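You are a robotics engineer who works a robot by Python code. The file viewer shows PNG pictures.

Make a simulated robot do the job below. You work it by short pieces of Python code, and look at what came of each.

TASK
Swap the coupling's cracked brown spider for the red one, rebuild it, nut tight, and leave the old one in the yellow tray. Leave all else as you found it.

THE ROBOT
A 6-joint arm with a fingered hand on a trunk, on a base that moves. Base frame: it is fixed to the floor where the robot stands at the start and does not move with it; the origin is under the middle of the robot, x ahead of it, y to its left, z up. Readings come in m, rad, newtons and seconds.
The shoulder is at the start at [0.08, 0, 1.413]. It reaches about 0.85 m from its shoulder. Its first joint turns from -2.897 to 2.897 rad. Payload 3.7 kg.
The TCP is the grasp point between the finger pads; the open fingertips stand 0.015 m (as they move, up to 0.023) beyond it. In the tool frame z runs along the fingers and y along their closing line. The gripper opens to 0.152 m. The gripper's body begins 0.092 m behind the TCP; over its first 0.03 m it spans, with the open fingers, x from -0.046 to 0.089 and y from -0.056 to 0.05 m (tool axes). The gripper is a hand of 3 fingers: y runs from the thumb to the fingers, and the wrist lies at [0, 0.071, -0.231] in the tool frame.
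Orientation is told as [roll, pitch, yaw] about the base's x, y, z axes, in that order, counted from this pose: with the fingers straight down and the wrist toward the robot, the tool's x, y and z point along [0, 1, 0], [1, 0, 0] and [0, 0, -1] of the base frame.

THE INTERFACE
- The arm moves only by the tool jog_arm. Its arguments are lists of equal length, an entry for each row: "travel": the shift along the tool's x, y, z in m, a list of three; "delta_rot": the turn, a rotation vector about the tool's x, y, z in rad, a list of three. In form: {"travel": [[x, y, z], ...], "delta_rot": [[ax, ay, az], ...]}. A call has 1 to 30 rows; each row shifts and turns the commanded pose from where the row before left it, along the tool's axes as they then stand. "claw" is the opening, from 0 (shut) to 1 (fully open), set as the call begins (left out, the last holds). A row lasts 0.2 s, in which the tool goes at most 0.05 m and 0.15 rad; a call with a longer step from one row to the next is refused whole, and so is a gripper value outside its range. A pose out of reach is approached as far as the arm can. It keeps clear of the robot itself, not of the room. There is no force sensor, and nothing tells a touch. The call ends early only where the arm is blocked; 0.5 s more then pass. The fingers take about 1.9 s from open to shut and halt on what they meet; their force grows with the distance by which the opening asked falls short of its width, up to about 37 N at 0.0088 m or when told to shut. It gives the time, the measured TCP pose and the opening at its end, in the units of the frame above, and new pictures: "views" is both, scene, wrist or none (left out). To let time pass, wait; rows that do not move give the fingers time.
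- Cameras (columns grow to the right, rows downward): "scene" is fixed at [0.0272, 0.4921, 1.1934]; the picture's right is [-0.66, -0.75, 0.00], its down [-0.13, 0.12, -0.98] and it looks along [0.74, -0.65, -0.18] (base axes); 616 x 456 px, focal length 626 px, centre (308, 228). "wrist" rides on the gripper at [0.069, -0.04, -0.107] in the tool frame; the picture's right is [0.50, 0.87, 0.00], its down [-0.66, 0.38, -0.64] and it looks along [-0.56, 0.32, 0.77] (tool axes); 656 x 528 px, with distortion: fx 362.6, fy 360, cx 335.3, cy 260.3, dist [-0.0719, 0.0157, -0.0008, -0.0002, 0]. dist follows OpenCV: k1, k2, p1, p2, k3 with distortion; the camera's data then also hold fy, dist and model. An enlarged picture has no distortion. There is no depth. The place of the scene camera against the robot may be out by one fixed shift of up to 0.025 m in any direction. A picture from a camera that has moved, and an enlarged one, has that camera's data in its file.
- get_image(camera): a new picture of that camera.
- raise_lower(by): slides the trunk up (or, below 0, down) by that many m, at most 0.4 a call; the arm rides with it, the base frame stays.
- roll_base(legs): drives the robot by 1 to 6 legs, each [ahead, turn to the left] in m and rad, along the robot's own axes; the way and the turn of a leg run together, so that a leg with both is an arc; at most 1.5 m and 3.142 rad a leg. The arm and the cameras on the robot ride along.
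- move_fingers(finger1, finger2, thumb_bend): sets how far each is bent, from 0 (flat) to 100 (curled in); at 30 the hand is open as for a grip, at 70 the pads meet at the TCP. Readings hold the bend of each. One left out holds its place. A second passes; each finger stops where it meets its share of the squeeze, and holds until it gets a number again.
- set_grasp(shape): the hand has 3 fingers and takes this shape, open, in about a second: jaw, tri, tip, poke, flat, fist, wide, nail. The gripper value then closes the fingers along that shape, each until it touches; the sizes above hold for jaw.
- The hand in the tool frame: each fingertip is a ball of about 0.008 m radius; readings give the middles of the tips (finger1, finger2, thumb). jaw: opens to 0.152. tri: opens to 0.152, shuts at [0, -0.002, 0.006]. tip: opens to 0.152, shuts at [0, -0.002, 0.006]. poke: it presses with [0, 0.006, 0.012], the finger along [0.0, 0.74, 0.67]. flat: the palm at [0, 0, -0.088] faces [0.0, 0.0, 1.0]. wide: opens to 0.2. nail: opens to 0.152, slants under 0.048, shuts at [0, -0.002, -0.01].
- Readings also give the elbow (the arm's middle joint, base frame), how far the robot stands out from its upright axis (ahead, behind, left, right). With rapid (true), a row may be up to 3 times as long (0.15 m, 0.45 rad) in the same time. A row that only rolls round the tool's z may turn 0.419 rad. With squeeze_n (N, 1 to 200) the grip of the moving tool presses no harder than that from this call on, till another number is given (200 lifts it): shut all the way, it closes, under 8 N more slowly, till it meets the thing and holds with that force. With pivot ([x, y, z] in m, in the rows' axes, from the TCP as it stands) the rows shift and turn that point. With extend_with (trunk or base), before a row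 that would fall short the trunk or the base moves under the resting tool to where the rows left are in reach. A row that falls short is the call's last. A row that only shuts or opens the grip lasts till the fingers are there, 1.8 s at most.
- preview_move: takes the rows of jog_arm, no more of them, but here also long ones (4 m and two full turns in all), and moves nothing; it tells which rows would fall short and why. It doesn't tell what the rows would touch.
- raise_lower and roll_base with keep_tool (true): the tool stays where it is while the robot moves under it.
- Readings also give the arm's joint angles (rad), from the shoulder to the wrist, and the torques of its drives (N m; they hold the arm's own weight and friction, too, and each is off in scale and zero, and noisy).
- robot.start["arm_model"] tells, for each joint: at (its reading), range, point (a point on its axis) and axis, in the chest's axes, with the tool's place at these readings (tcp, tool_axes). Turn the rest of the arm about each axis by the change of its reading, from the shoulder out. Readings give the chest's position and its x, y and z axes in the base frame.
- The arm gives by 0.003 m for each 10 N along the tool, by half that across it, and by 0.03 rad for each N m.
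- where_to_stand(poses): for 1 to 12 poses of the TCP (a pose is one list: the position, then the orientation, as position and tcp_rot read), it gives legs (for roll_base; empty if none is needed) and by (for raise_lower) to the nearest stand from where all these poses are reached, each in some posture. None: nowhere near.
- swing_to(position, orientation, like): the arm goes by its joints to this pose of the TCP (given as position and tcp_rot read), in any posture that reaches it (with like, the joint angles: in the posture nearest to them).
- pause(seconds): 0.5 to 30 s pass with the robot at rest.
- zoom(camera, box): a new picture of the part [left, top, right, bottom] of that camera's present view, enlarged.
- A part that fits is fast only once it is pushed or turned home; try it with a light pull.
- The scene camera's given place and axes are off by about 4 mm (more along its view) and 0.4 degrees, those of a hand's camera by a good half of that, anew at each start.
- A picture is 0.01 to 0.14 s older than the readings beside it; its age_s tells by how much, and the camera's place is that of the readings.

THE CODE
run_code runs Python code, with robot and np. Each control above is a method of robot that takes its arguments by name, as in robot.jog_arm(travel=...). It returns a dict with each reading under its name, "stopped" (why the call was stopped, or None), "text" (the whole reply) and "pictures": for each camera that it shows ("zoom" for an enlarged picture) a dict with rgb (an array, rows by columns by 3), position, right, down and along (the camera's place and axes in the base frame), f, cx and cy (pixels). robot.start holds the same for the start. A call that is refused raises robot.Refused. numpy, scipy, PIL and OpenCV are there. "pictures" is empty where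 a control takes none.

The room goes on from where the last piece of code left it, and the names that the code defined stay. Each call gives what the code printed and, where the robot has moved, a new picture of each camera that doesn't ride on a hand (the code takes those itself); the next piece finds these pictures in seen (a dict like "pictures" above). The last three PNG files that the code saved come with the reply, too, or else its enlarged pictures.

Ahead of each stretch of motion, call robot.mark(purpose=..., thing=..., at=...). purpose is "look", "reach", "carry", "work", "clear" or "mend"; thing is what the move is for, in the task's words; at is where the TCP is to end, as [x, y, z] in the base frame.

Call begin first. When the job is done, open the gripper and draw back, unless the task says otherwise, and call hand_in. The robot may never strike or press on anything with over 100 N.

Request:
begin()

```text
The code runs in /workdir/runs/start0.
time: 0.0
position: [0.4348, -0.3287, 0.9224]
tcp_rot: [-0.002, -0.001, 0.0]
gripper_width: 0.1519
shape: jaw
bend: [30.0, 30.0, 30.0]
fingertips: [[0.0738, 0.0425, 0.006], [-0.0729, 0.0421, 0.006], [0.0004, -0.0841, 0.0055]]
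joint angles: [0.656, 0.855, 0.0, 0.609, -0.449, -2.011, -0.735]
joint torques: [0.63, 16.62, 0.3, 4.58, -0.53, -0.73, 0.02]
elbow: [0.3002, -0.1703, 1.2143]
trunk travel left (down, up): [-0.773, 0.067]
robot x, y, heading: [-0.0014, 0.0007, 0.001]
stands out: [0.568, 0.268, 0.304, 0.413]
chest position: [-0.0002, -0.0006, 1.414]
chest axes: [[1.0, 0.0, 0.0], [0.0, 1.0, 0.0001], [0.0, -0.0001, 1.0]]
at 0 s; pictures: scene
```

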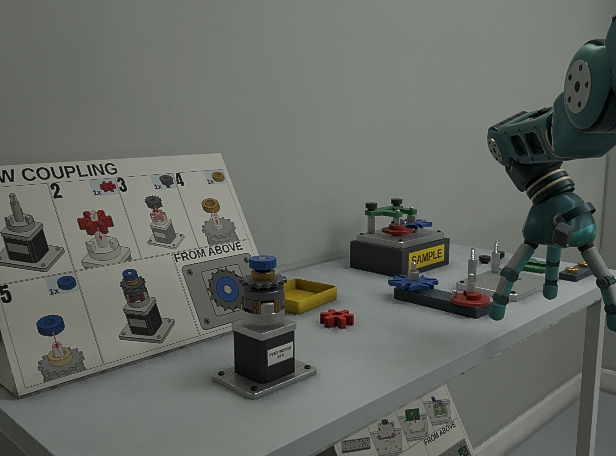

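```python
from PIL import Image
import json
print({k:v for k,v in robot.start.items() if k not in ('pictures',)})
def save(p,name):
    Image.fromarray(p['rgb']).save(name)
r=robot.zoom(camera='scene',box=[0,140,270,400]); save(r['pictures']['zoom'],'a.png'); print(r['text'])
r=robot.zoom(camera='scene',box=[200,240,360,400]); save(r['pictures']['zoom'],'b.png')
r=robot.get_image(camera='wrist'); save(r['pictures']['wrist'],'c.png'); print({k:v for k,v in r['pictures']['wrist'].items() if k!='rgb'})
```

```text
{'stopped': None, 'text': 'time: 0.0\nposition: [0.4348, -0.3287, 0.9224]\ntcp_rot: [-0.002, -0.001, 0.0]\ngripper_width: 0.1519\nshape: jaw\nbend: [30.0, 30.0, 30.0]\nfingertips: [[0.0738, 0.0425, 0.006], [-0.0729, 0.0421, 0.006], [0.0004, -0.0841, 0.0055]]\njoint angles: [0.656, 0.855, 0.0, 0.609, -0.449, -2.011, -0.735]\njoint torques: [0.63, 16.62, 0.3, 4.58, -0.53, -0.73, 0.02]\nelbow: [0.3002, -0.1703, 1.2143]\ntrunk travel left (down, up): [-0.773, 0.067]\nrobot x, y, heading: [-0.0014, 0.0007, 0.001]\nstands out: [0.568, 0.268, 0.304, 0.413]\nchest position: [-0.0002, -0.0006, 1.414]\nchest axes: [[1.0, 0.0, 0.0], [0.0, 1.0, 0.0001], [0.0, -0.0001, 1.0]]', 'time': 0.0, 'position': [0.4348, -0.3287, 0.9224], 'tcp_rot': [-0.002, -0.001, 0.0], 'gripper_width': 0.1519, 'shape': 'jaw', 'bend': [30.0, 30.0, 30.0], 'fingertips': [[0.0738, 0.0425, 0.006], [-0.0729, 0.0421, 0.006], [0.0004, -0.0841, 0.0055]], 'joint angles': [0.656, 0.855, 0.0, 0.609, -0.449, -2.011, -0.735], 'joint torques': [0.63, 16.62, 0.3, 4.58, -0.53, -0.73, 0.02], 'elbow': [0.3002, -0.1703, 1.2143], 'trunk travel left (down, up)': [-0.773, 0.067], 'robot x, y, heading': [-0.0014, 0.0007, 0.001], 'stands out': [0.568, 0.268, 0.304, 0.413], 'chest position': [-0.0002, -0.0006, 1.414], 'chest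 axes': [[1.0, 0.0, 0.0], [0.0, 1.0, 0.0001], [0.0, -0.0001, 1.0]], 'arm_model': {'at': [0.65607, 0.85591, 0.0, 0.6086, -0.44803, -2.0101, -0.73443], 'range': [[-2.86234, 2.86234], [-1.15192, 2.16421], [0.0, 0.0], [0.03491, 2.56563], [-2.86234, 2.86234], [-2.00713, 0.95993], [-3.00197, 3.00197]], 'point': [[0.08, 0.0002, 0.0983], [0.08, 0.0002, 0.0001], [0.1412, -0.047, -0.0671], [0.3024, -0.1711, -0.1972], [0.3654, -0.2196, -0.2409], [0.5057, -0.3275, -0.2598], [0.4607, -0.3275, -0.3134]], 'axis': [[0.0, -0.0001, -1.0], [-0.6099, -0.7924, 0.0001], [0.0, 0.0, 0.0], [-0.6099, -0.7924, 0.0001], [0.788, -0.6065, -0.106], [-0.5133, -0.7422, 0.4308], [-0.6428, 0.0, -0.7661]], 'slides': [False, False, False, False, False, False, False], 'tcp': [0.435, -0.3275, -0.4904], 'tool_axes': [[0.0, 1.0, 0.0], [1.0, 0.0, 0.0], [0.0, 0.0, -1.0]]}}
1.75 times; it has an f, cx and cy of its own
{'position': array([ 0.3927, -0.2574,  1.029 ]), 'right': array([ 8.658e-01,  5.003e-01, -1.000e-04]), 'down': array([ 0.383 , -0.6625,  0.6437]), 'along': array([ 0.3219, -0.5575, -0.7652]), 'f': 362.6, 'cx': 335.3, 'cy': 260.3, 'fy': 360.0, 'dist': array([-0.0719,  0.0157, -0.0008, -0.0002,  0.    ]), 'model': 'radial', 'age_s': 0.032}
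at 0 s; pictures: a.png, b.png, c.png
```

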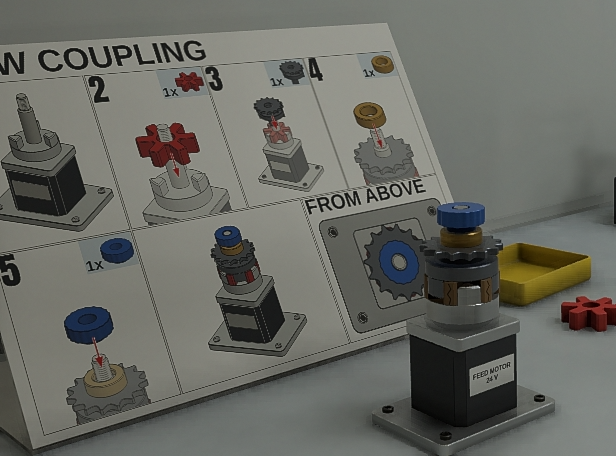

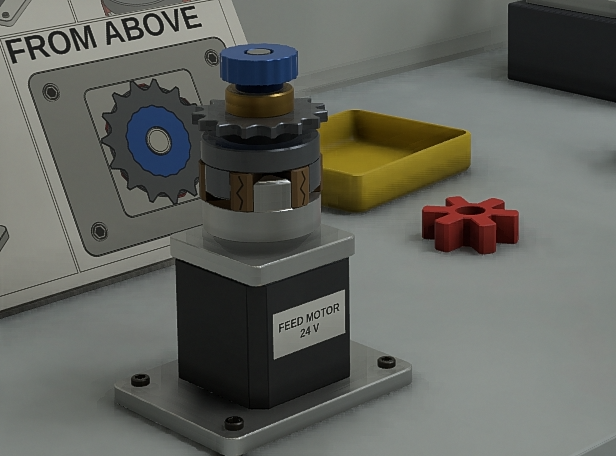

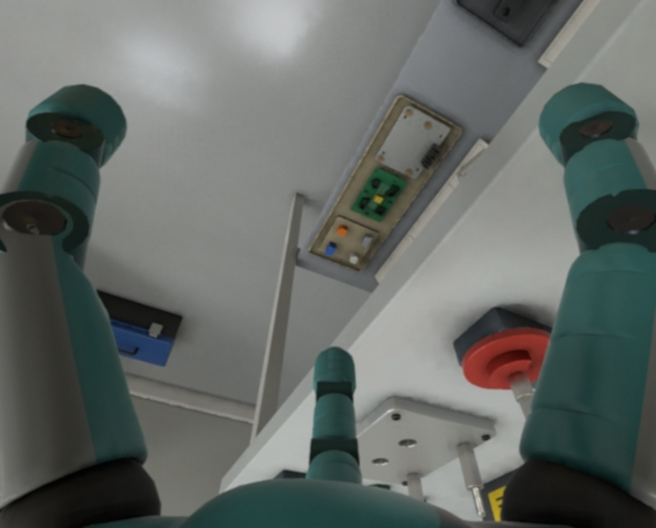

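```python
r=robot.zoom(camera='scene',box=[0,170,130,280]); save(r['pictures']['zoom'],'a.png'); 
r=robot.zoom(camera='scene',box=[120,160,250,280]); save(r['pictures']['zoom'],'b.png')
r=robot.zoom(camera='scene',box=[215,250,315,330]); save(r['pictures']['zoom'],'c.png'); zc=r['pictures']['zoom'];print({k:v for k,v in r['pictures']['zoom'].items() if k!='rgb'})
```

```text
{'position': array([0.0272, 0.4921, 1.1934]), 'right': array([-0.6606, -0.7507,  0.    ]), 'down': array([-0.1337,  0.1176, -0.984 ]), 'along': array([ 0.7387, -0.6501, -0.178 ]), 'f': 3570.6, 'cx': 553.1, 'cy': -125.4, 'age_s': 0.036}
at 0 s; pictures: a.png, b.png, c.png
```

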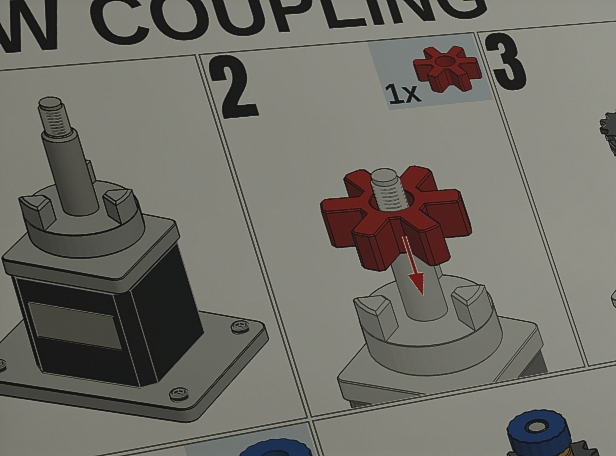

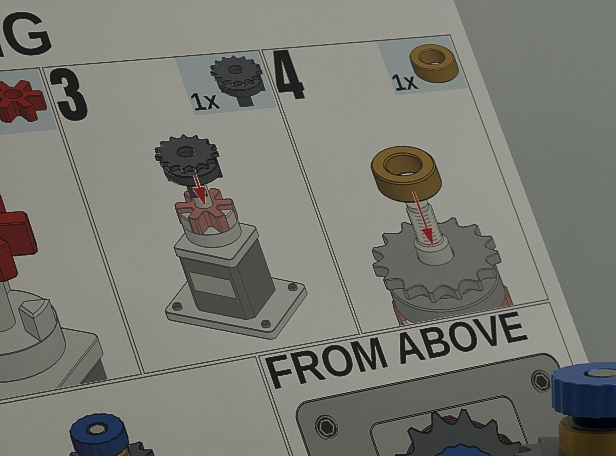

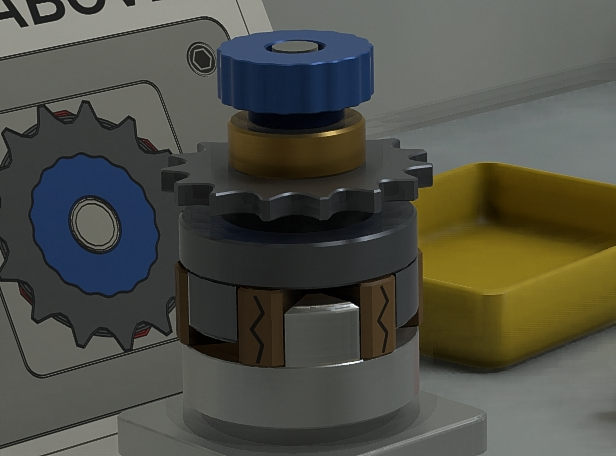

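```python
r=robot.zoom(camera='scene',box=[0,265,170,400]); save(r['pictures']['zoom'],'a.png'); 
r=robot.zoom(camera='scene',box=[275,265,375,340]); save(r['pictures']['zoom'],'b.png'); zr=r['pictures']['zoom'];print({k:v for k,v in r['pictures']['zoom'].items() if k!='rgb'})
r=robot.zoom(camera='scene',box=[330,180,616,380]); save(r['pictures']['zoom'],'c.png')
```

```text
{'position': array([0.0272, 0.4921, 1.1934]), 'right': array([-0.6606, -0.7507,  0.    ]), 'down': array([-0.1337,  0.1176, -0.984 ]), 'along': array([ 0.7387, -0.6501, -0.178 ]), 'f': 3808.7, 'cx': 204.6, 'cy': -225.0, 'age_s': 0.036}
at 0 s; pictures: a.png, b.png, c.png
```

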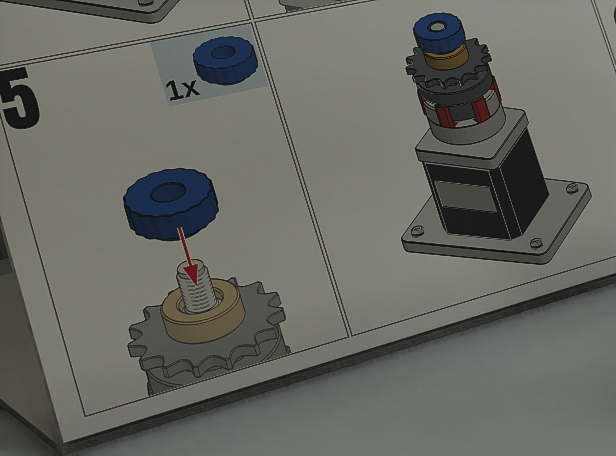

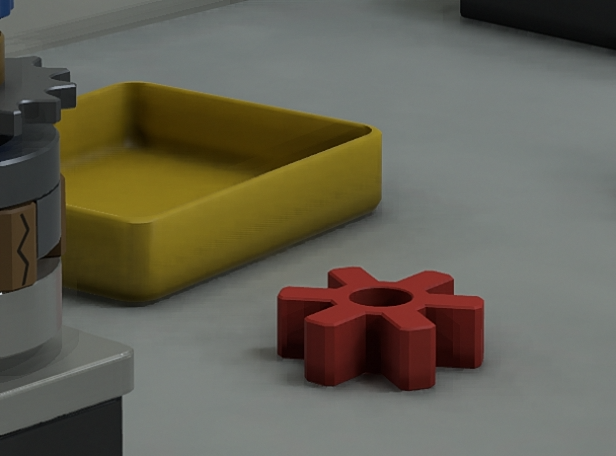

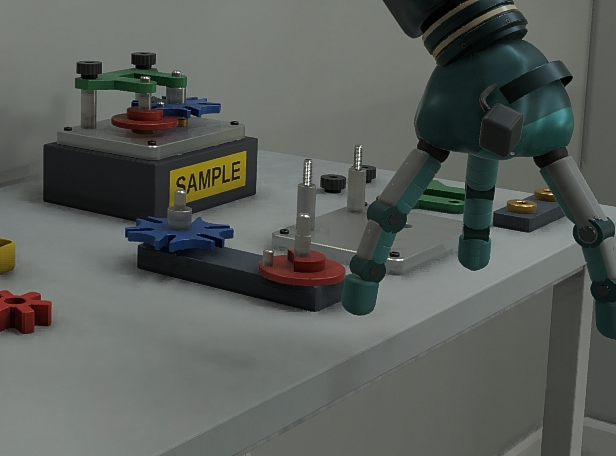

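```python
import cv2
from scipy.spatial.transform import Rotation as Rot
def ray(p,u,v):
    if 'dist' in p and p.get('dist') is not None:
        K=np.array([[p['f'],0,p['cx']],[0,p.get('fy',p['f']),p['cy']],[0,0,1]])
        x,y=cv2.undistortPoints(np.array([[[u,v]]],float),K,np.array(p['dist']))[0,0]
    else:
        x=(u-p['cx'])/p['f']; y=(v-p['cy'])/p.get('fy',p['f'])
    d=np.array(p['along'])+x*np.array(p['right'])+y*np.array(p['down'])
    return np.array(p['position']),d/np.linalg.norm(d)
def proj(p,X):
    X=np.atleast_2d(X)-np.array(p['position'])
    x=X@p['right']/(X@p['along']); y=X@p['down']/(X@p['along'])
    if 'dist' in p and p.get('dist') is not None:
        k1,k2,p1,p2,k3=p['dist']; r2=x*x+y*y; s=1+k1*r2+k2*r2**2+k3*r2**3
        x,y=x*s+2*p1*x*y+p2*(r2+2*x*x), y*s+p1*(r2+2*y*y)+2*p2*x*y
    return np.c_[p['cx']+p['f']*x,p['cy']+p.get('fy',p['f'])*y]
def onz(p,u,v,z):
    o,d=ray(p,u,v); return o+d*(z-o[2])/d[2]
def tri(rays):
    A=np.zeros((3,3));b=np.zeros(3)
    for o,d in rays:
        M=np.eye(3)-np.outer(d,d);A+=M;b+=M@o
    X=np.linalg.solve(A,b)
    return X,[round(float(np.linalg.norm(np.cross(X-o,d))),4) for o,d in rays]
def zoom(cam,box,name=None):
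    p=robot.zoom(camera=cam,box=[int(b) for b in box])['pictures']['zoom']
    if name: save(p,name)
    return p
np.set_printoptions(precision=4,suppress=True)
s1=zoom('scene',[430,230,550,320],'a.png')
w1=zoom('wrist',[330,280,580,528],'b.png')
s2=zoom('scene',[470,200,616,340],'c.png')
print({k:v for k,v in w1.items() if k!='rgb'})
```

```text
{'position': array([ 0.3927, -0.2574,  1.029 ]), 'right': array([ 0.8658,  0.5003, -0.0001]), 'down': array([ 0.383 , -0.6625,  0.6437]), 'along': array([ 0.3219, -0.5575, -0.7652]), 'f': 712.2, 'cx': 76.6, 'cy': -39.1, 'age_s': 0.032}
at 0 s; pictures: a.png, b.png, c.png
```

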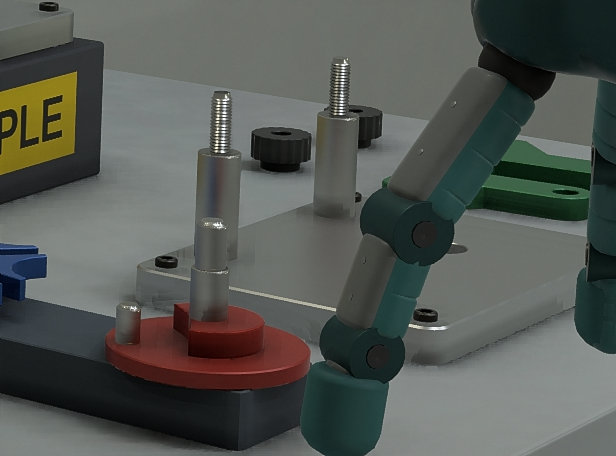

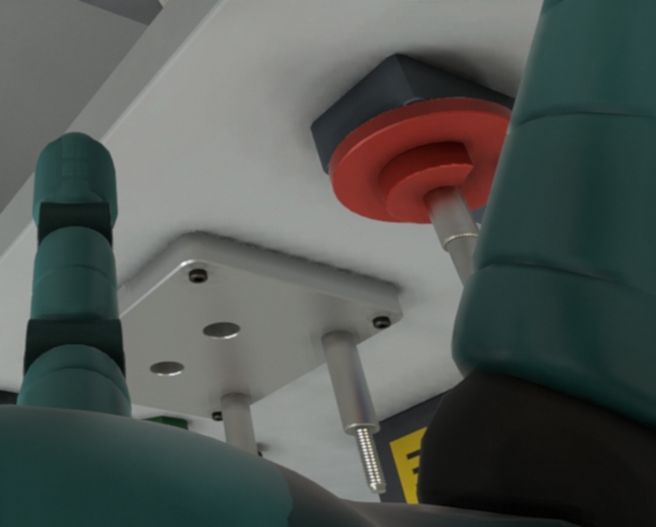

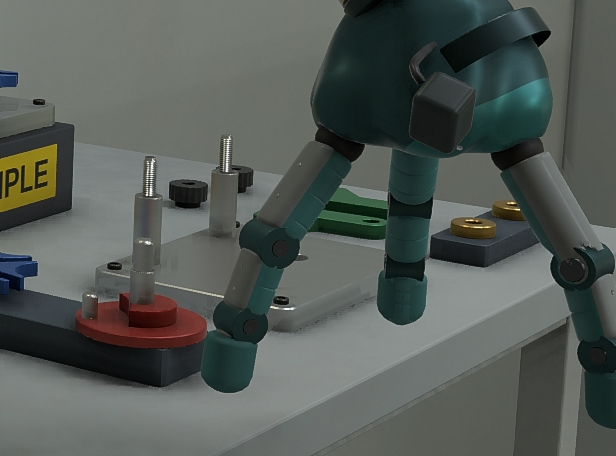

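```python
for a,b in [((426,315),(198,275)),((166,261),(381,322)),((221,93),(377,489)),((240,449),(397,54))]:
    print(tri([ray(s1,*a),ray(w1,*b)]))
R0=np.array([[0,1,0],[1,0,0],[0,0,-1]],float).T
def Rof(rpy): return Rot.from_euler('xyz',rpy).as_matrix()@R0
st=robot.start
R=Rof(st['tcp_rot']);P=np.array(st['position'])
tips=P+np.array(st['fingertips'])@R.T
print(tips, proj(s2,tips))
print(proj(s2,[[0.3927,-0.2574,1.029]]))
```

```text
(array([ 0.5922, -0.4937,  0.8813]), [0.0023, 0.0023])
(array([ 0.7012, -0.4932,  0.8785]), [0.002, 0.002])
(array([ 0.7023, -0.5244,  0.9388]), [0.0016, 0.0016])
(array([ 0.577 , -0.3578,  0.8664]), [0.0017, 0.0017])
[[ 0.4773 -0.2549  0.9163]
 [ 0.4769 -0.4016  0.9166]
 [ 0.3507 -0.3283  0.9168]] [[232.4627 384.3841]
 [405.3116 318.368 ]
 [611.6346 420.0923]]
[[446.0747 155.4364]]
at 0 s; pictures: none, as the robot has not moved
```

```python
sc=robot.get_image(camera='scene')['pictures']['scene']
ZT=0.866
sb=zoom('scene',[200,240,360,400],'a.png')
print({k:v for k,v in sb.items() if k!='rgb'})
for n,(u,v),z in [('screwL',(140,378),ZT+.009),('screwF',(234,422),ZT+.009),('screwR',(386,360),ZT+.009)]:
    print(n,onz(sb,u,v,z))
for n,(u,v),z in [('red top',(381,296),ZT+.015),('redbottom',(420,389),ZT),('tray near',(142,305),ZT),('tray right',(381,208),ZT),('tray near top',(142,222),ZT+.02),('tray right top',(381,130),ZT+.02),('tray far top',(130,83),ZT+.02)]:
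    print(n,onz(zr,u,v,z))
for n,(u,v) in [('board L',(19,397)),('board mid',(200,345)),('edge1',(327,445)),('edge2',(600,290)),('edge3',(450,372)),('left edge',(0,410)),('left edge',(60,455)),('back',(300,265)),('geneva',(395,297))]:
    print(n,onz(sc,u,v,ZT))
```

```text
{'position': array([0.0272, 0.4921, 1.1934]), 'right': array([-0.6606, -0.7507,  0.    ]), 'down': array([-0.1337,  0.1176, -0.984 ]), 'along': array([ 0.7387, -0.6501, -0.178 ]), 'f': 1785.3, 'cx': 387.8, 'cy': -34.2, 'age_s': 0.036}
screwL [0.6555 0.0845 0.875 ]
screwF [0.5918 0.0803 0.875 ]
screwR [ 0.599 -0.01   0.875]
red top [ 0.7166 -0.1762  0.881 ]
redbottom [ 0.6883 -0.163   0.866 ]
tray near [ 0.7871 -0.1539  0.866 ]
tray right [ 0.8098 -0.2663  0.866 ]
tray near top [ 0.7959 -0.1614  0.886 ]
tray right top [ 0.82  -0.276  0.886]
tray far top [ 0.9113 -0.2549  0.886 ]
board L [0.7709 0.2913 0.866 ]
board mid [0.7761 0.0408 0.866 ]
edge1 [0.4514 0.0932 0.866 ]
edge2 [ 0.5236 -0.683   0.866 ]
edge3 [ 0.4793 -0.1504  0.866 ]
left edge [0.7504 0.3179 0.866 ]
left edge [0.6101 0.3021 0.866 ]
back [ 1.0522 -0.3864  0.866 ]
geneva [ 0.75   -0.3555  0.866 ]
at 0 s; pictures: a.png
```

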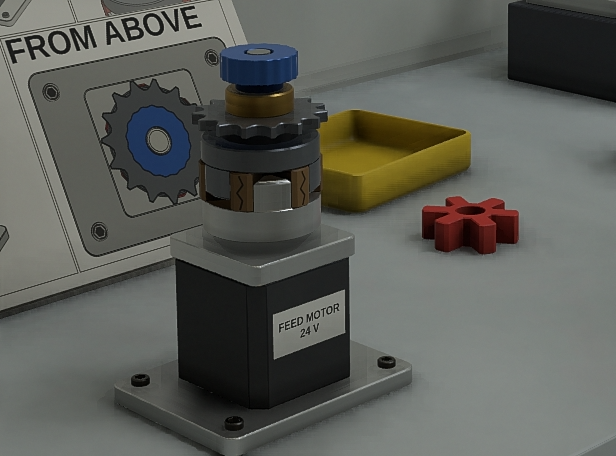

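```python
AX=np.array([0.627,0.037])
def onaxis(p,u,v,ax,off=0):
    o,d=ray(p,u,v); h=d[:2]/np.linalg.norm(d[:2]); t=((ax-o[:2])@h-off)/np.linalg.norm(d[:2]); return o+t*d
for n,(u,v),off in [('shaft top',(295,46),0),('nut top front',(296,66),.017),('nut bottom front',(296,113),.017),('spacer top front',(297,137),.015),('spacer bot front',(297,176),.015),('sprocket top front',(297,196),.028),('sprocket bot front',(297,217),.028),('hub top',(298,246),.026),('hub bot',(298,288),.026),('low hub top',(300,368),.026),('low hub bot',(300,433),.026)]:
    print(n,onaxis(zc,u,v,AX,off))
am=robot.start['arm_model']
q0=np.array(am['at']);pts=np.array(am['point']);axs=np.array(am['axis']);rng=np.array(am['range'])
def fk(q):
    Rm=np.eye(3);t=np.zeros(3)
    for i in range(7):
        if i==2: continue
        Ri=Rot.from_rotvec(axs[i]/np.linalg.norm(axs[i])*(q[i]-q0[i])).as_matrix()
        t=t+Rm@(pts[i]-Ri@pts[i]);Rm=Rm@Ri
    return Rm@np.array(am['tcp'])+t,Rm@np.array(am['tool_axes']).T
from scipy.optimize import least_squares
idx=[0,1,3,4,5,6]
def ik(P,R,qs,lim=True):
    def f(x):
        q=np.zeros(7);q[idx]=x;p,r=fk(q)
        return np.r_[p-P,0.2*Rot.from_matrix(r@R.T).as_rotvec()]
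    lo,hi=(rng[idx,0],rng[idx,1]) if lim else (np.array([-9,-9,0.0,-9,-9,-9]),np.full(6,9.))
    s=least_squares(f,np.clip(np.array(qs)[idx],lo+1e-4,hi-1e-4),bounds=(lo,hi))
    q=np.zeros(7);q[idx]=s.x
    return q,np.linalg.norm(s.fun)
for r_ in [0.40,0.45,0.50,0.547]:
  print('r',r_)
  q=q0.copy()
  for yaw in range(20,341,20):
    q,e=ik(np.array([0.08+r_,0,1.02-1.48]),Rof([0,0,np.radians(yaw)]),q,False)
    ok=np.all((q>=rng[:,0]-1e-3)&(q<=rng[:,1]+1e-3)) and e<1e-3
    print(yaw,np.round(q,2),ok,round(e,4))
wp=robot.get_image(camera='wrist')['pictures']['wrist']
print('leg foot',onz(wp,298,195,0))
```

```text
shaft top [0.6276 0.0378 1.02  ]
nut top front [0.614  0.0479 1.0196]
nut bottom front [0.614  0.048  1.0094]
spacer top front [0.6156 0.0467 1.0037]
spacer bot front [0.6156 0.0468 0.9951]
sprocket top front [0.6053 0.0547 0.9943]
sprocket bot front [0.6053 0.0547 0.9898]
hub top [0.6068 0.0534 0.9829]
hub bot [0.6069 0.0535 0.9737]
low hub top [0.6068 0.0534 0.9562]
low hub bot [0.6069 0.0535 0.9418]
r 0.4
20 [-0.05  0.54  0.    1.33 -0.33 -2.52 -0.5 ] False 0.0
40 [-0.1   0.51  0.    1.39 -0.58 -2.42 -0.94] False 0.0
60 [-0.14  0.46  0.    1.48 -0.72 -2.27 -1.29] False 0.0
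80 [-0.17  0.4   0.    1.58 -0.78 -2.1  -1.59] False 0.0
100 [-0.18  0.33  0.    1.69 -0.75 -1.91 -1.87] True 0.0
120 [-0.17  0.26  0.    1.8  -0.66 -1.73 -2.15] True 0.0
140 [-0.13  0.2   0.    1.88 -0.49 -1.57 -2.44] True 0.0
160 [-0.07  0.17  0.    1.93 -0.27 -1.45 -2.78] True 0.0
180 [ 0.    0.15  0.    1.95  0.   -1.41 -3.14] False 0.0
200 [ 0.07  0.17  0.    1.93  0.27 -1.45 -3.51] False 0.0
220 [ 0.13  0.2   0.    1.88  0.49 -1.57 -3.84] False 0.0
240 [ 0.17  0.26  0.    1.79  0.66 -1.73 -4.14] False 0.0
260 [ 0.18  0.33  0.    1.69  0.75 -1.91 -4.41] False 0.0
280 [ 0.17  0.4   0.    1.58  0.78 -2.1  -4.69] False 0.0
300 [ 0.14  0.46  0.    1.48  0.72 -2.27 -4.99] False 0.0
320 [ 0.1   0.51  0.    1.39  0.58 -2.42 -5.35] False 0.0
340 [ 0.05  0.54  0.    1.33  0.33 -2.52 -5.78] False 0.0
r 0.45
20 [-0.05  0.73  0.    0.99 -0.28 -2.37 -0.44] False 0.0
40 [-0.09  0.68  0.    1.07 -0.51 -2.29 -0.84] False 0.0
60 [-0.13  0.62  0.    1.19 -0.67 -2.16 -1.2 ] False 0.0
80 [-0.15  0.55  0.    1.33 -0.74 -2.01 -1.52] True 0.0
100 [-0.16  0.47  0.    1.46 -0.73 -1.83 -1.82] True 0.0
120 [-0.15  0.4   0.    1.58 -0.64 -1.66 -2.11] True 0.0
140 [-0.11  0.34  0.    1.67 -0.49 -1.5  -2.42] True 0.0
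160 [-0.06  0.3   0.    1.73 -0.26 -1.39 -2.77] True 0.0
180 [ 0.    0.29  0.    1.76  0.   -1.35 -3.14] False 0.0
200 [ 0.06  0.3   0.    1.73  0.27 -1.39 -3.51] False 0.0
220 [ 0.11  0.34  0.    1.67  0.49 -1.5  -3.86] False 0.0
240 [ 0.15  0.4   0.    1.58  0.64 -1.66 -4.17] False 0.0
260 [ 0.16  0.47  0.    1.46  0.73 -1.83 -4.46] False 0.0
280 [ 0.15  0.55  0.    1.32  0.74 -2.01 -4.76] False 0.0
300 [ 0.13  0.62  0.    1.19  0.67 -2.16 -5.08] False 0.0
320 [ 0.09  0.68  0.    1.07  0.51 -2.29 -5.44] False 0.0
340 [ 0.05  0.73  0.    0.99  0.28 -2.37 -5.85] False 0.0
r 0.5
20 [-0.04  1.08  0.    0.24 -0.21 -1.97 -0.32] False 0.0029
40 [-0.08  1.18  0.    0.   -0.39 -1.77 -0.58] False 0.001
60 [-0.11  1.17  0.    0.   -0.54 -1.67 -0.85] False 0.0112
80 [-0.14  1.16  0.    0.   -0.66 -1.53 -1.11] False 0.0244
100 [-0.15  1.16  0.    0.   -0.73 -1.38 -1.37] False 0.0393
120 [-0.14  1.15  0.    0.   -0.74 -1.2  -1.67] False 0.0547
140 [-0.12  1.15  0.    0.   -0.65 -1.01 -2.02] False 0.0687
160 [-0.07  1.16  0.    0.   -0.41 -0.84 -2.51] False 0.0787
180 [ 0.    1.16  0.    0.    0.   -0.77 -3.14] False 0.0825
200 [ 0.07  1.16  0.    0.    0.41 -0.84 -3.78] False 0.0787
220 [ 0.12  1.15  0.    0.    0.65 -1.01 -4.26] False 0.0686
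240 [ 0.14  1.15  0.    0.    0.74 -1.2  -4.62] False 0.0547
260 [ 0.15  1.16  0.    0.    0.73 -1.38 -4.91] False 0.0393
280 [ 0.14  1.16  0.    0.    0.66 -1.53 -5.17] False 0.0243
300 [ 0.12  1.17  0.    0.    0.54 -1.67 -5.44] False 0.0112
320 [ 0.08  1.18  0.    0.    0.39 -1.77 -5.71] False 0.001
340 [ 0.04  1.08  0.    0.24  0.21 -1.97 -5.96] False 0.0029
r 0.547
20 [-0.04  1.1   0.    0.24 -0.21 -1.89 -0.32] False 0.031
40 [-0.07  1.1   0.    0.24 -0.4  -1.81 -0.62] False 0.0244
60 [-0.1   1.09  0.    0.24 -0.55 -1.7  -0.91] False 0.0141
80 [-0.12  1.08  0.    0.24 -0.66 -1.56 -1.18] True 0.0009
100 [-0.13  1.17  0.    0.   -0.74 -1.28 -1.36] False 0.0113
120 [-0.12  1.17  0.    0.   -0.75 -1.1  -1.65] False 0.0264
140 [-0.1   1.17  0.    0.   -0.66 -0.91 -2.  ] False 0.04
160 [-0.06  1.17  0.    0.   -0.42 -0.74 -2.49] False 0.0496
180 [ 0.    1.17  0.    0.    0.   -0.67 -3.14] False 0.0532
200 [ 0.06  1.17  0.    0.    0.42 -0.74 -3.79] False 0.0496
220 [ 0.1   1.17  0.    0.    0.66 -0.91 -4.28] False 0.04
240 [ 0.13  1.17  0.    0.    0.75 -1.1  -4.64] False 0.0264
260 [ 0.13  1.17  0.    0.    0.74 -1.28 -4.93] False 0.0113
280 [ 0.12  1.08  0.    0.24  0.66 -1.56 -5.1 ] False 0.0009
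300 [ 0.1   1.09  0.    0.24  0.55 -1.7  -5.38] False 0.0141
320 [ 0.07  1.1   0.    0.24  0.4  -1.81 -5.66] False 0.0244
340 [ 0.04  1.1   0.    0.24  0.21 -1.89 -5.97] False 0.031
leg foot [ 0.5827 -0.8273  0.    ]
at 0 s; pictures: none, as the robot has not moved
```

```python
qseed=np.array([-0.15,0.5,0,1.4,-0.7,-1.7,-2.0])
def chk(sh,P,yaw,h=0):
    # sh: shoulder xyz, heading h
    Rb=Rot.from_euler('z',h).as_matrix()
    Pl=Rb.T@(np.array(P)-np.array(sh))+np.array([0.08,0,0])
    qs=qseed.copy();qs[0]-=np.arctan2(Pl[1],Pl[0]-.08)
    q,e=ik(Pl,Rof([0,0,yaw-h]),qs,False)
    return q,e,bool(np.all((q>=rng[:,0]-1e-3)&(q<=rng[:,1]+1e-3)) and e<1e-3)
for zs in (1.414,1.475):
 for r_ in [0.47,0.485,0.50,0.515,0.53]:
  out=[]
  for yaw in (40,50,60,70,80,170):
    q,e,ok=chk([0,0,zs],[r_,0,1.012],np.radians(yaw))
    out.append(f"{yaw}:{'ok' if ok else '--'} j4 {q[3]:.2f} j6 {q[5]:.2f} j7 {q[6]:.2f}")
  print(zs,r_,' | '.join(out))
print('toolbox',onz(wp,150,340,0.1),'wall',onz(wp,200,400,0))
o,d=ray(wp,297,262); t=np.linalg.norm(np.array([0.5827,-0.8273])-o[:2])/np.linalg.norm(d[:2]); zsh=(o+t*d)[2]; print('shelf',o+t*d,onz(wp,445,0,zsh))
print('table edge',onz(wp,225,480,ZT),onz(wp,420,290,ZT),onz(wp,640,10,ZT))
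```

```text
1.414 0.47 40:-- j4 1.09 j6 -2.39 j7 -0.93 | 50:-- j4 1.15 j6 -2.33 j7 -1.13 | 60:-- j4 1.21 j6 -2.26 j7 -1.31 | 70:-- j4 1.28 j6 -2.18 j7 -1.48 | 80:-- j4 1.35 j6 -2.10 j7 -1.63 | 170:ok j4 1.79 j6 -1.52 j7 -2.98
1.414 0.485 40:-- j4 0.97 j6 -2.34 j7 -0.89 | 50:-- j4 1.04 j6 -2.28 j7 -1.09 | 60:-- j4 1.11 j6 -2.22 j7 -1.27 | 70:-- j4 1.18 j6 -2.14 j7 -1.44 | 80:-- j4 1.26 j6 -2.06 j7 -1.60 | 170:ok j4 1.72 j6 -1.49 j7 -2.97
1.414 0.5 40:-- j4 0.82 j6 -2.27 j7 -0.84 | 50:-- j4 0.90 j6 -2.22 j7 -1.04 | 60:-- j4 0.99 j6 -2.17 j7 -1.22 | 70:-- j4 1.07 j6 -2.10 j7 -1.40 | 80:-- j4 1.16 j6 -2.03 j7 -1.56 | 170:ok j4 1.65 j6 -1.46 j7 -2.97
1.414 0.515 40:-- j4 0.62 j6 -2.17 j7 -0.78 | 50:-- j4 0.74 j6 -2.15 j7 -0.98 | 60:-- j4 0.84 j6 -2.11 j7 -1.17 | 70:-- j4 0.95 j6 -2.05 j7 -1.35 | 80:ok j4 1.05 j6 -1.98 j7 -1.52 | 170:ok j4 1.58 j6 -1.43 j7 -2.97
1.414 0.53 40:-- j4 0.24 j6 -1.98 j7 -0.68 | 50:-- j4 0.47 j6 -2.03 j7 -0.90 | 60:-- j4 0.66 j6 -2.02 j7 -1.11 | 70:ok j4 0.80 j6 -1.99 j7 -1.30 | 80:ok j4 0.92 j6 -1.93 j7 -1.48 | 170:ok j4 1.50 j6 -1.39 j7 -2.96
1.475 0.47 40:-- j4 0.89 j6 -2.21 j7 -0.79 | 50:-- j4 0.96 j6 -2.16 j7 -0.98 | 60:-- j4 1.04 j6 -2.10 j7 -1.15 | 70:-- j4 1.12 j6 -2.03 j7 -1.32 | 80:ok j4 1.19 j6 -1.95 j7 -1.48 | 170:ok j4 1.66 j6 -1.31 j7 -2.95
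1.475 0.485 40:-- j4 0.73 j6 -2.13 j7 -0.75 | 50:-- j4 0.82 j6 -2.10 j7 -0.94 | 60:-- j4 0.91 j6 -2.05 j7 -1.12 | 70:ok j4 1.00 j6 -1.99 j7 -1.29 | 80:ok j4 1.09 j6 -1.91 j7 -1.45 | 170:ok j4 1.59 j6 -1.29 j7 -2.95
1.475 0.5 40:-- j4 0.48 j6 -2.01 j7 -0.69 | 50:-- j4 0.63 j6 -2.01 j7 -0.88 | 60:ok j4 0.76 j6 -1.98 j7 -1.07 | 70:ok j4 0.87 j6 -1.93 j7 -1.25 | 80:ok j4 0.97 j6 -1.87 j7 -1.42 | 170:ok j4 1.51 j6 -1.26 j7 -2.94
1.475 0.515 40:-- j4 0.24 j6 -1.87 j7 -0.63 | 50:-- j4 0.24 j6 -1.82 j7 -0.77 | 60:ok j4 0.53 j6 -1.88 j7 -1.00 | 70:ok j4 0.70 j6 -1.86 j7 -1.19 | 80:ok j4 0.84 j6 -1.81 j7 -1.37 | 170:ok j4 1.44 j6 -1.23 j7 -2.94
1.475 0.53 40:-- j4 0.24 j6 -1.84 j7 -0.62 | 50:-- j4 0.24 j6 -1.79 j7 -0.77 | 60:-- j4 0.24 j6 -1.73 j7 -0.91 | 70:ok j4 0.42 j6 -1.74 j7 -1.11 | 80:ok j4 0.65 j6 -1.74 j7 -1.32 | 170:ok j4 1.36 j6 -1.19 j7 -2.94
toolbox [ 0.3273 -1.7109  0.1   ] wall [ 0.6831 -2.2972  0.    ]
shelf [ 0.6053 -0.8192  0.3311] [ 0.564  -0.2023  0.3311]
table edge [ 0.5251 -0.7722  0.866 ] [ 0.5202 -0.3708  0.866 ] [ 0.4998 -0.2067  0.866 ]
at 0 s; pictures: none, as the robot has not moved
```

```python
def show(r):
    for k in ('time','position','tcp_rot','gripper_width','bend','fingertips','joint angles','joint torques','chest position','robot x, y, heading','stopped'):
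        print(k,':',r.get(k))
robot.mark(purpose='reach',thing='nut',at=[0.598,-0.551,0.984])
r=robot.raise_lower(by=0.062); print(r['position'],r['stopped'])
r=robot.roll_base(legs=[[0,-1.3],[0.217,0],[0.074*1.39,1.39]]); print(r['text'])
last=r
w=robot.get_image(camera='wrist')['pictures']['wrist']; save(w,'a.png')
print({k:v for k,v in r['pictures']['scene'].items() if k!='rgb'})
```

```text
[0.4355, -0.3272, 0.9835] None
time: 9.9
position: [0.6215, -0.5237, 0.9856]
tcp_rot: [0.0, 0.0, 0.147]
gripper_width: 0.1519
shape: jaw
bend: [30.0, 30.0, 30.0]
fingertips: [[0.0738, 0.0425, 0.006], [-0.0729, 0.0421, 0.006], [0.0004, -0.0841, 0.0055]]
joint angles: [0.656, 0.855, 0.0, 0.613, -0.449, -2.012, -0.737]
joint torques: [0.63, 15.82, 0.24, 4.55, -0.44, -0.62, -0.05]
elbow: [0.4663, -0.3896, 1.278]
trunk travel left (down, up): [-0.835, 0.005]
robot x, y, heading: [0.144, -0.262, 0.151]
stands out: [0.567, 0.268, 0.304, 0.413]
chest position: [0.1439, -0.2642, 1.4765]
chest axes: [[0.9892, 0.1469, 0.0005], [-0.1469, 0.9892, 0.0003], [-0.0004, -0.0003, 1.0]]
{'position': array([0.0272, 0.4921, 1.1934]), 'right': array([-0.6606, -0.7507,  0.    ]), 'down': array([-0.1337,  0.1176, -0.984 ]), 'along': array([ 0.7387, -0.6501, -0.178 ]), 'f': 626.4, 'cx': 308.0, 'cy': 228.0, 'age_s': 0.038}
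at 10 s; pictures: scene, a.png
```

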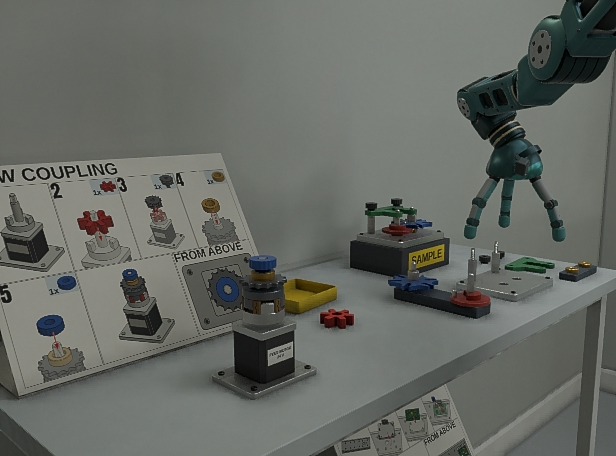

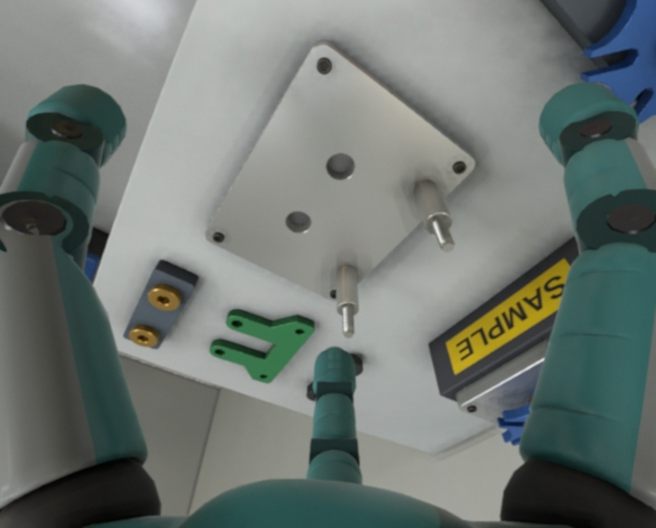

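```python
for a,b,c in [((426,315),(198,275),(324,65)),((166,261),(381,322),(459,167)),((221,93),(377,489),(447,246))]:
    print(tri([ray(s1,*a),ray(w1,*b),ray(w,*c)]), tri([ray(w1,*b),ray(w,*c)]))
from scipy.spatial.transform import Slerp
def pose(r=None):
    r=r or last
    return np.array(r['position']),Rof(r['tcp_rot'])
def yawof(R): return np.degrees(np.arctan2(R[1,1],R[0,1]))
def RY(deg): return Rof([0,0,np.radians(deg)])
CMD=list(pose())
def shoulder(r=None):
    r=r or last
    return np.array(r['chest position'])+0.08*np.array(r['chest axes'][0])
def rows_from(poses,start=None):
    P,R=start or CMD
    T=[];D=[]
    for p,r_ in poses:
        T.append((R.T@(p-P)).tolist()); D.append(Rot.from_matrix(R.T@r_).as_rotvec().tolist()); P,R=p,r_
    return T,D
def path(wps,v=0.035,wv=0.14,start=None,blend=0.0,ease=True):
    """wps: list of (pos,R). returns per-row poses; corners rounded by blend (m)"""
    P,R=start or CMD
    Ps=[np.array(P)]+[np.array(w_[0],float) for w_ in wps]; Rs=[R]+[w_[1] for w_ in wps]
    dense=[];
    for i in range(len(Ps)-1):
        rv=Rot.from_matrix(Rs[i].T@Rs[i+1]).as_rotvec()
        L=max(np.linalg.norm(Ps[i+1]-Ps[i]),np.linalg.norm(rv)*0.1)
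        n=max(2,int(L/0.0005))
        for s in np.arange(n)/n: dense.append((Ps[i]+s*(Ps[i+1]-Ps[i]),Rs[i]@Rot.from_rotvec(s*rv).as_matrix()))
    dense.append((Ps[-1],Rs[-1]))
    X=np.array([d[0] for d in dense]); Q=Rot.from_matrix(np.array([d[1] for d in dense]))
    if blend>0 and len(wps)>1:
        k=int(blend/0.0005);N=len(X);X2=X.copy()
        for i in range(N):
            h=min(k,i,N-1-i); X2[i]=X[i-h:i+h+1].mean(0)
        X=X2
    dl=np.linalg.norm(np.diff(X,axis=0),axis=1); da=(Q[:-1].inv()*Q[1:]).magnitude()
    c=np.r_[0,np.cumsum(np.maximum(dl/v,da/wv)+1e-9)]
    if ease and c[-1]>2.5:
        n=int(np.ceil(c[-1]+1.0)); wts=np.ones(n); wts[0]=wts[-1]=0.5
    else:
        n=max(1,int(np.ceil(c[-1]-1e-3))); wts=np.ones(n)
    s=np.cumsum(wts)/wts.sum()*c[-1]
    ii=np.interp(s,c,np.arange(len(c)))
    sl=Slerp(np.arange(len(c)),Q)
    return [(np.array([np.interp(i,np.arange(len(c)),X[:,k]) for k in range(3)]),sl(min(i,len(c)-1)).as_matrix()) for i in ii]
def run(poses,**kw):
    global last,CMD
    for i in range(0,len(poses),30):
        ch=poses[i:i+30]
        T,D=rows_from(ch)
        last=robot.jog_arm(travel=T,delta_rot=D,**kw)
        CMD=[ch[-1][0],ch[-1][1]]
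        if last['stopped']:
            print('STOPPED',last['text']); CMD=list(pose()); return False
    return True
def stat(tag=''):
    P,R=pose()
    print(tag,'t',last['time'],'P',P,'err',np.round((P-CMD[0])*1000,1),'rot',last['tcp_rot'],'yaw %.1f'%yawof(R),'rerr',np.round(Rot.from_matrix(R@CMD[1].T).as_rotvec(),3),'w',last['gripper_width'],'bend',last['bend'],'q',last['joint angles'],'tq',last['joint torques'],'chest z',last['chest position'][2])
def preview(poses):
    T,D=rows_from(poses[:30]); print(robot.preview_move(travel=T,delta_rot=D)['text'])
def wrist(name=None):
    p=robot.get_image(camera='wrist')['pictures']['wrist']
    if name: save(p,name)
    return p
HD=np.arctan2(last['chest axes'][0][1],last['chest axes'][0][0])
def ikc(P,yaw,zs=None):
    sh=shoulder().copy()
    if zs: sh[2]=zs
    q,e,ok=chk(sh,P,np.radians(yaw),HD); return ok,np.round(q,2)
print(shoulder())
for P_,y_ in [((0.62,-0.35,1.04),70),((0.61,-0.14,1.075),115),((0.627,0.037,1.06),110),((0.627,0.037,1.06),105),((0.627,0.037,1.015),100),((0.627,0.037,1.015),95),((0.627,0.037,1.015),205),((0.627,0.037,1.015),208)]:
    print(P_,y_,ikc(P_,y_))
pp=path([((0.62,-0.40,1.025),RY(65)),((0.61,-0.14,1.075),RY(120))],blend=0.05,v=0.045)
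print(len(pp));preview(pp)
```

```text
(array([ 0.5937, -0.4972,  0.88  ]), [0.0029, 0.002, 0.0016]) (array([ 0.5931, -0.4983,  0.8776]), [0.0006, 0.0006])
(array([ 0.698 , -0.4913,  0.8791]), [0.0032, 0.0012, 0.0022]) (array([ 0.6972, -0.4919,  0.8777]), [0.0008, 0.0008])
(array([ 0.6939, -0.5167,  0.9406]), [0.0036, 0.0009, 0.0027]) (array([ 0.6922, -0.5169,  0.9398]), [0.0009, 0.0009])
[ 0.223  -0.2524  1.4765]
(0.62, -0.35, 1.04) 70 (False, array([ 0.22,  0.43,  0.  ,  1.62, -0.8 , -2.1 , -1.7 ]))
(0.61, -0.14, 1.075) 115 (False, array([-0.31,  0.41,  0.  ,  1.8 , -0.82, -2.06, -2.  ]))
(0.627, 0.037, 1.06) 110 (False, array([-0.61,  0.75,  0.  ,  1.1 , -0.73, -2.04, -1.45]))
(0.627, 0.037, 1.06) 105 (False, array([-0.6 ,  0.78,  0.  ,  1.05, -0.71, -2.08, -1.36]))
(0.627, 0.037, 1.015) 100 (True, array([-0.59,  0.79,  0.  ,  0.85, -0.63, -1.98, -1.16]))
(0.627, 0.037, 1.015) 95 (True, array([-0.59,  0.82,  0.  ,  0.79, -0.6 , -2.01, -1.07]))
(0.627, 0.037, 1.015) 205 (True, array([-0.5 ,  0.42,  0.  ,  1.53, -0.14, -1.27, -2.93]))
(0.627, 0.037, 1.015) 208 (True, array([-0.5 ,  0.42,  0.  ,  1.54, -0.1 , -1.27, -2.99]))
15
would fall short: row 1, 2, 3, 4, 6 (row 1: joint 5 at its end (1 is at the shoulder); short by 0.008 m and 0.052 rad; another posture of the arm reaches the last pose; with extend_with the robot looks for a place from which the rows are in reach)
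fingertips at the last pose, as now bent (base frame): [[0.527, -0.141, 1.068], [0.653, -0.068, 1.068], [0.653, -0.213, 1.068]]
at 10 s; pictures: scene
```

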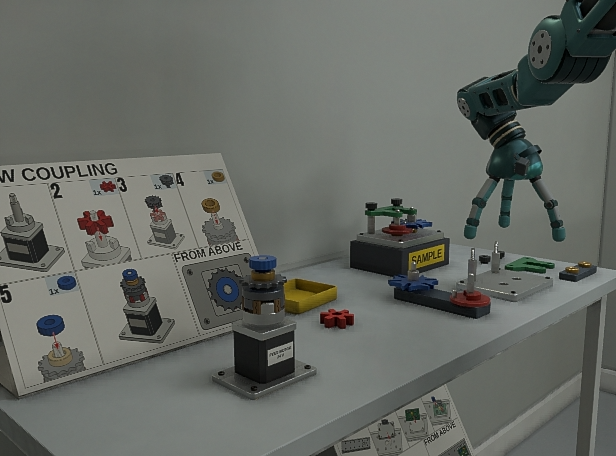

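```python
def feas(poses,zs=None,verbose=True):
    sh=shoulder().copy()
    if zs: sh[2]=zs
    Rb=Rot.from_euler('z',HD).as_matrix(); bad=[];qq=[]
    for i,(P,R) in enumerate(poses):
        Pl=Rb.T@(P-sh)+np.array([0.08,0,0]); qs=qseed.copy(); qs[0]-=np.arctan2(Pl[1],Pl[0]-.08)
        q,e=ik(Pl,Rb.T@R,qs,False); qq.append(q)
        if e>1e-3 or np.any(q<rng[:,0]-2e-3) or np.any(q>rng[:,1]+2e-3): bad.append((i,np.round(q,2),round(e,4)))
    qq=np.array(qq)
    if verbose: print('rows',len(poses),'min j6 %.3f min j7 %.3f min j4 %.2f'%(qq[:,5].min(),qq[:,6].min(),qq[:,3].min()),'bad',bad)
    return not bad
pp=path([((0.635,-0.50,0.99),RY(45)),((0.645,-0.36,1.015),RY(90)),((0.63,-0.13,1.06),RY(128))],blend=0.03,v=0.045,wv=0.148)
ok=feas(pp);preview(pp)
if ok:
    robot.mark(purpose='reach',thing='nut',at=[0.63,-0.13,1.06])
    run(pp);stat()
    wA=wrist('a.png')
```

```text
rows 16 min j6 -2.012 min j7 -2.105 min j4 0.67 bad [(0, array([ 0.64,  0.83,  0.  ,  0.67, -0.49, -2.01, -0.81]), np.float64(0.0))]
every row is in reach
fingertips at the last pose, as now bent (base frame): [[0.547, -0.142, 1.053], [0.662, -0.052, 1.053], [0.682, -0.197, 1.053]]
at 10 s; pictures: scene
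```

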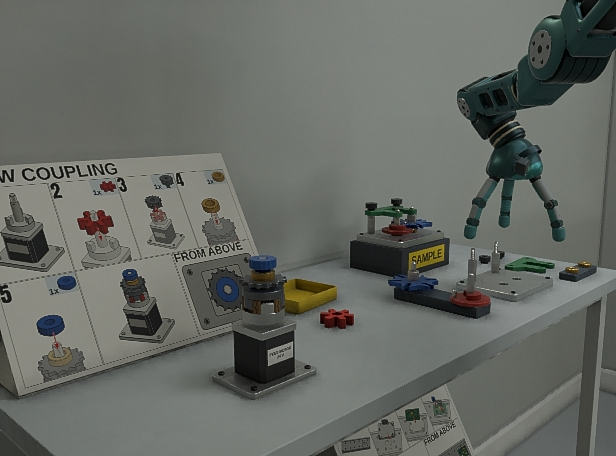

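```python
robot.mark(purpose='reach',thing='nut',at=[0.63,-0.13,1.06])
run(pp);stat()
wA=wrist('a.png')
```

```text
t 13.6 P [ 0.6309 -0.13    1.0611] err [0.9 0.  1.1] rot [-0.005, -0.001, 2.23] yaw 127.8 rerr [ 0.004 -0.003 -0.004] w 0.1519 bend [30.0, 30.0, 30.0] q [-0.307, 0.408, 0.0, 1.749, -0.724, -1.888, -2.107] tq [1.22, 11.59, 0.25, 5.31, -0.62, 0.34, 0.0] chest z 1.4745
at 14 s; pictures: scene, a.png
```

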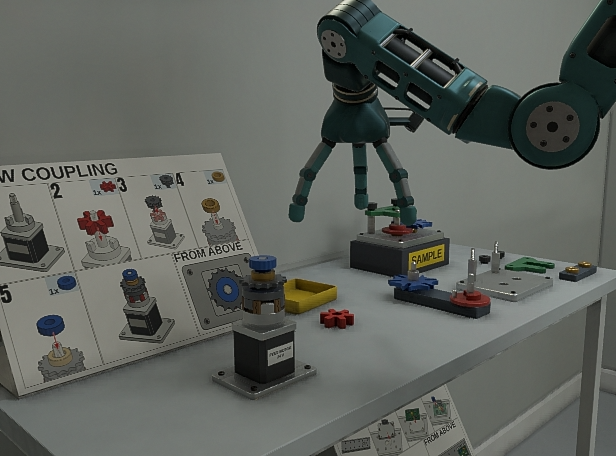

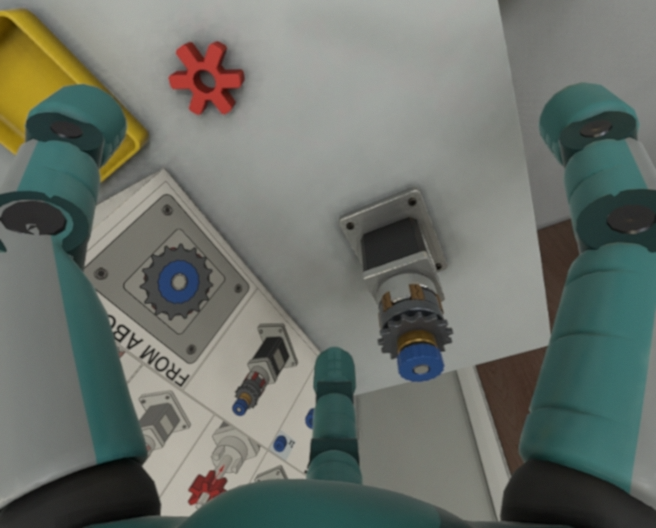

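```python
wA1=zoom('wrist',[350,270,480,395],'a.png')
wA2=zoom('wrist',[150,25,270,130],'b.png')
sA=zoom('scene',[270,120,430,240],'c.png')
P,R=pose(); tips=P+np.array(last['fingertips'])@R.T; print(tips,proj(sA,tips)); print(proj(wA,tips))
```

```text
[[ 0.5466 -0.1416  1.0548]
 [ 0.6628 -0.052   1.0555]
 [ 0.6821 -0.1967  1.0555]] [[533.2588 388.4902]
 [116.5069 373.1149]
 [358.6495 328.5274]]
[[565.7121 122.248 ]
 [333.5356 359.3693]
 [102.9206 122.6499]]
at 14 s; pictures: a.png, b.png, c.png
```

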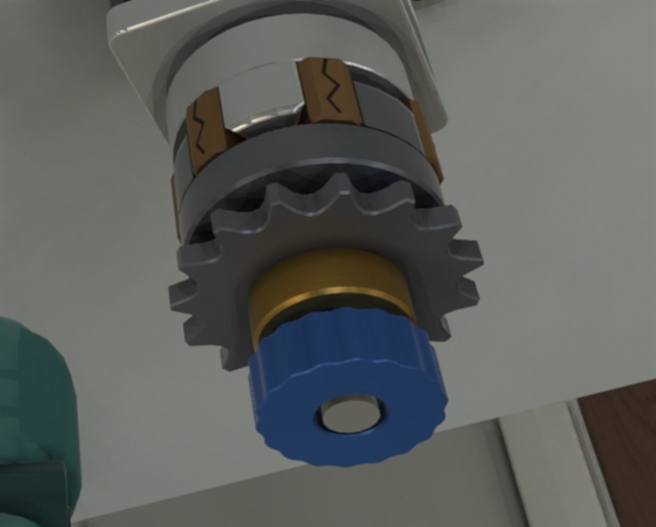

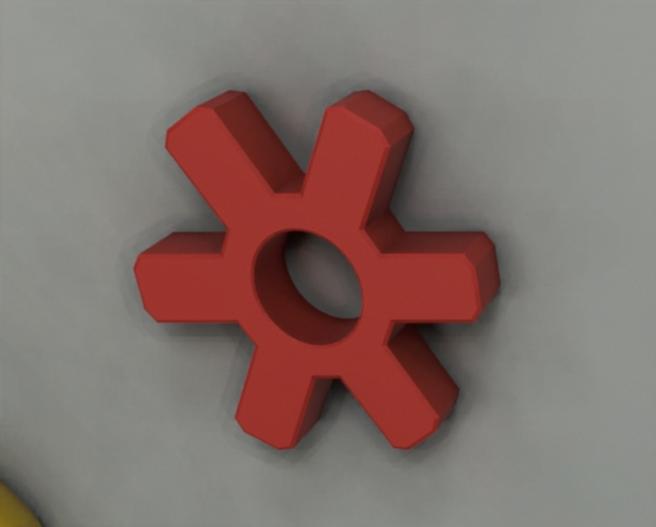

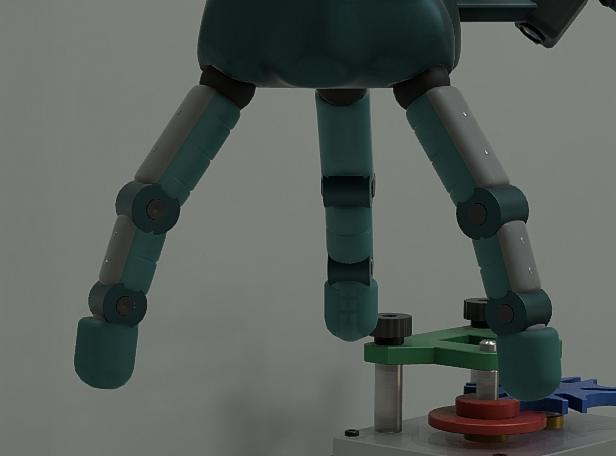

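```python
SOFF=np.array(sc['right'])*0.0028+np.array([0,0,-0.003])
def sfix(p):
    q=dict(p); q['position']=np.array(p['position'])+SOFF; return q
print('shaft',tri([ray(wA1,351,414),ray(zc,295,46)]),tri([ray(wA1,351,414),ray(sfix(zc),295,46)]))
print('red',tri([ray(wA2,307,288),ray(zr,381,296)]),tri([ray(wA2,307,288),ray(sfix(zr),381,296)]))
print('screwR',tri([ray(wA,412,202),ray(sfix(sb),386,360)]),'screwF',tri([ray(wA,439,266),ray(sfix(sb),234,422)]))
zt=0.878
c=onz(wA2,307,288,zt)
for u,v in [(140,288),(180,120),(355,108),(478,287),(420,437),(260,437)]:
    d=onz(wA2,u,v,zt)-c; print(np.linalg.norm(d),np.degrees(np.arctan2(d[1],d[0])))
print('bore',np.linalg.norm(onz(wA2,251,280,zt)-onz(wA2,363,296,zt)),'arm w',np.linalg.norm(onz(wA2,200,254,zt)-onz(wA2,208,321,zt)))
print('nut dia',np.linalg.norm(onz(wA1,256,420,1.017)-onz(wA1,447,402,1.017)),'shaft',np.linalg.norm(onz(wA1,321,416,1.017)-onz(wA1,381,411,1.017)))
```

```text
shaft (array([0.6293, 0.0358, 1.0187]), [0.001, 0.001]) (array([0.6282, 0.0348, 1.0173]), [0.0011, 0.0011])
red (array([ 0.7168, -0.1778,  0.8802]), [0.001, 0.001]) (array([ 0.7162, -0.1787,  0.8779]), [0.0008, 0.0008])
screwR (array([ 0.5992, -0.0129,  0.8715]), [0.0009, 0.0009]) screwF (array([0.5921, 0.0774, 0.8714]), [0.0007, 0.0007])
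0.02664528774180026 -22.087234734379457
0.026828862496472393 -81.68983228798083
0.027959365162842923 -140.06206897072533
0.027304597399038715 158.21890714992935
0.026652435078673736 98.42357735256827
0.026598350232230977 37.60843846089548
bore 0.01746569429275977 arm w 0.00988564781312669
nut dia 0.03383518239746966 shaft 0.010647755609867141
at 14 s; pictures: none, as the robot has not moved
```

```python
AX=np.array([0.6282,0.0348]); ZT=0.863
def at(z,ax=None):
    ax=AX if ax is None else ax
    return np.array([ax[0],ax[1],z])
pp=path([(at(1.056),RY(116))],v=0.03)
if feas(pp):
    robot.mark(purpose='reach',thing='nut',at=at(1.02).tolist())
    run(pp,claw=0.36);stat();print(last['fingertips'])
    wB=wrist('a.png')
    wB1=zoom('wrist',[250,130,420,300],'b.png')
    sB=zoom('scene',[205,180,325,300],'c.png')
```

```text
rows 7 min j6 -1.996 min j7 -2.070 min j4 1.16 bad []
 t 15.4 P [0.6277 0.0345 1.0555] err [-0.5 -0.3 -0.5] rot [-0.002, 0.0, 2.021] yaw 115.8 rerr [ 0.001 -0.002 -0.004] w 0.0585 bend [55.0, 55.0, 54.0] q [-0.606, 0.721, 0.0, 1.148, -0.737, -1.99, -1.539] tq [1.18, 14.85, -0.01, 6.1, -0.66, 0.01, -0.09] chest z 1.4737
[[0.0312, 0.0182, 0.0065], [-0.0324, 0.0176, 0.0073], [0.0004, -0.0405, 0.0068]]
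at 15 s; pictures: scene, a.png, b.png, c.png
```

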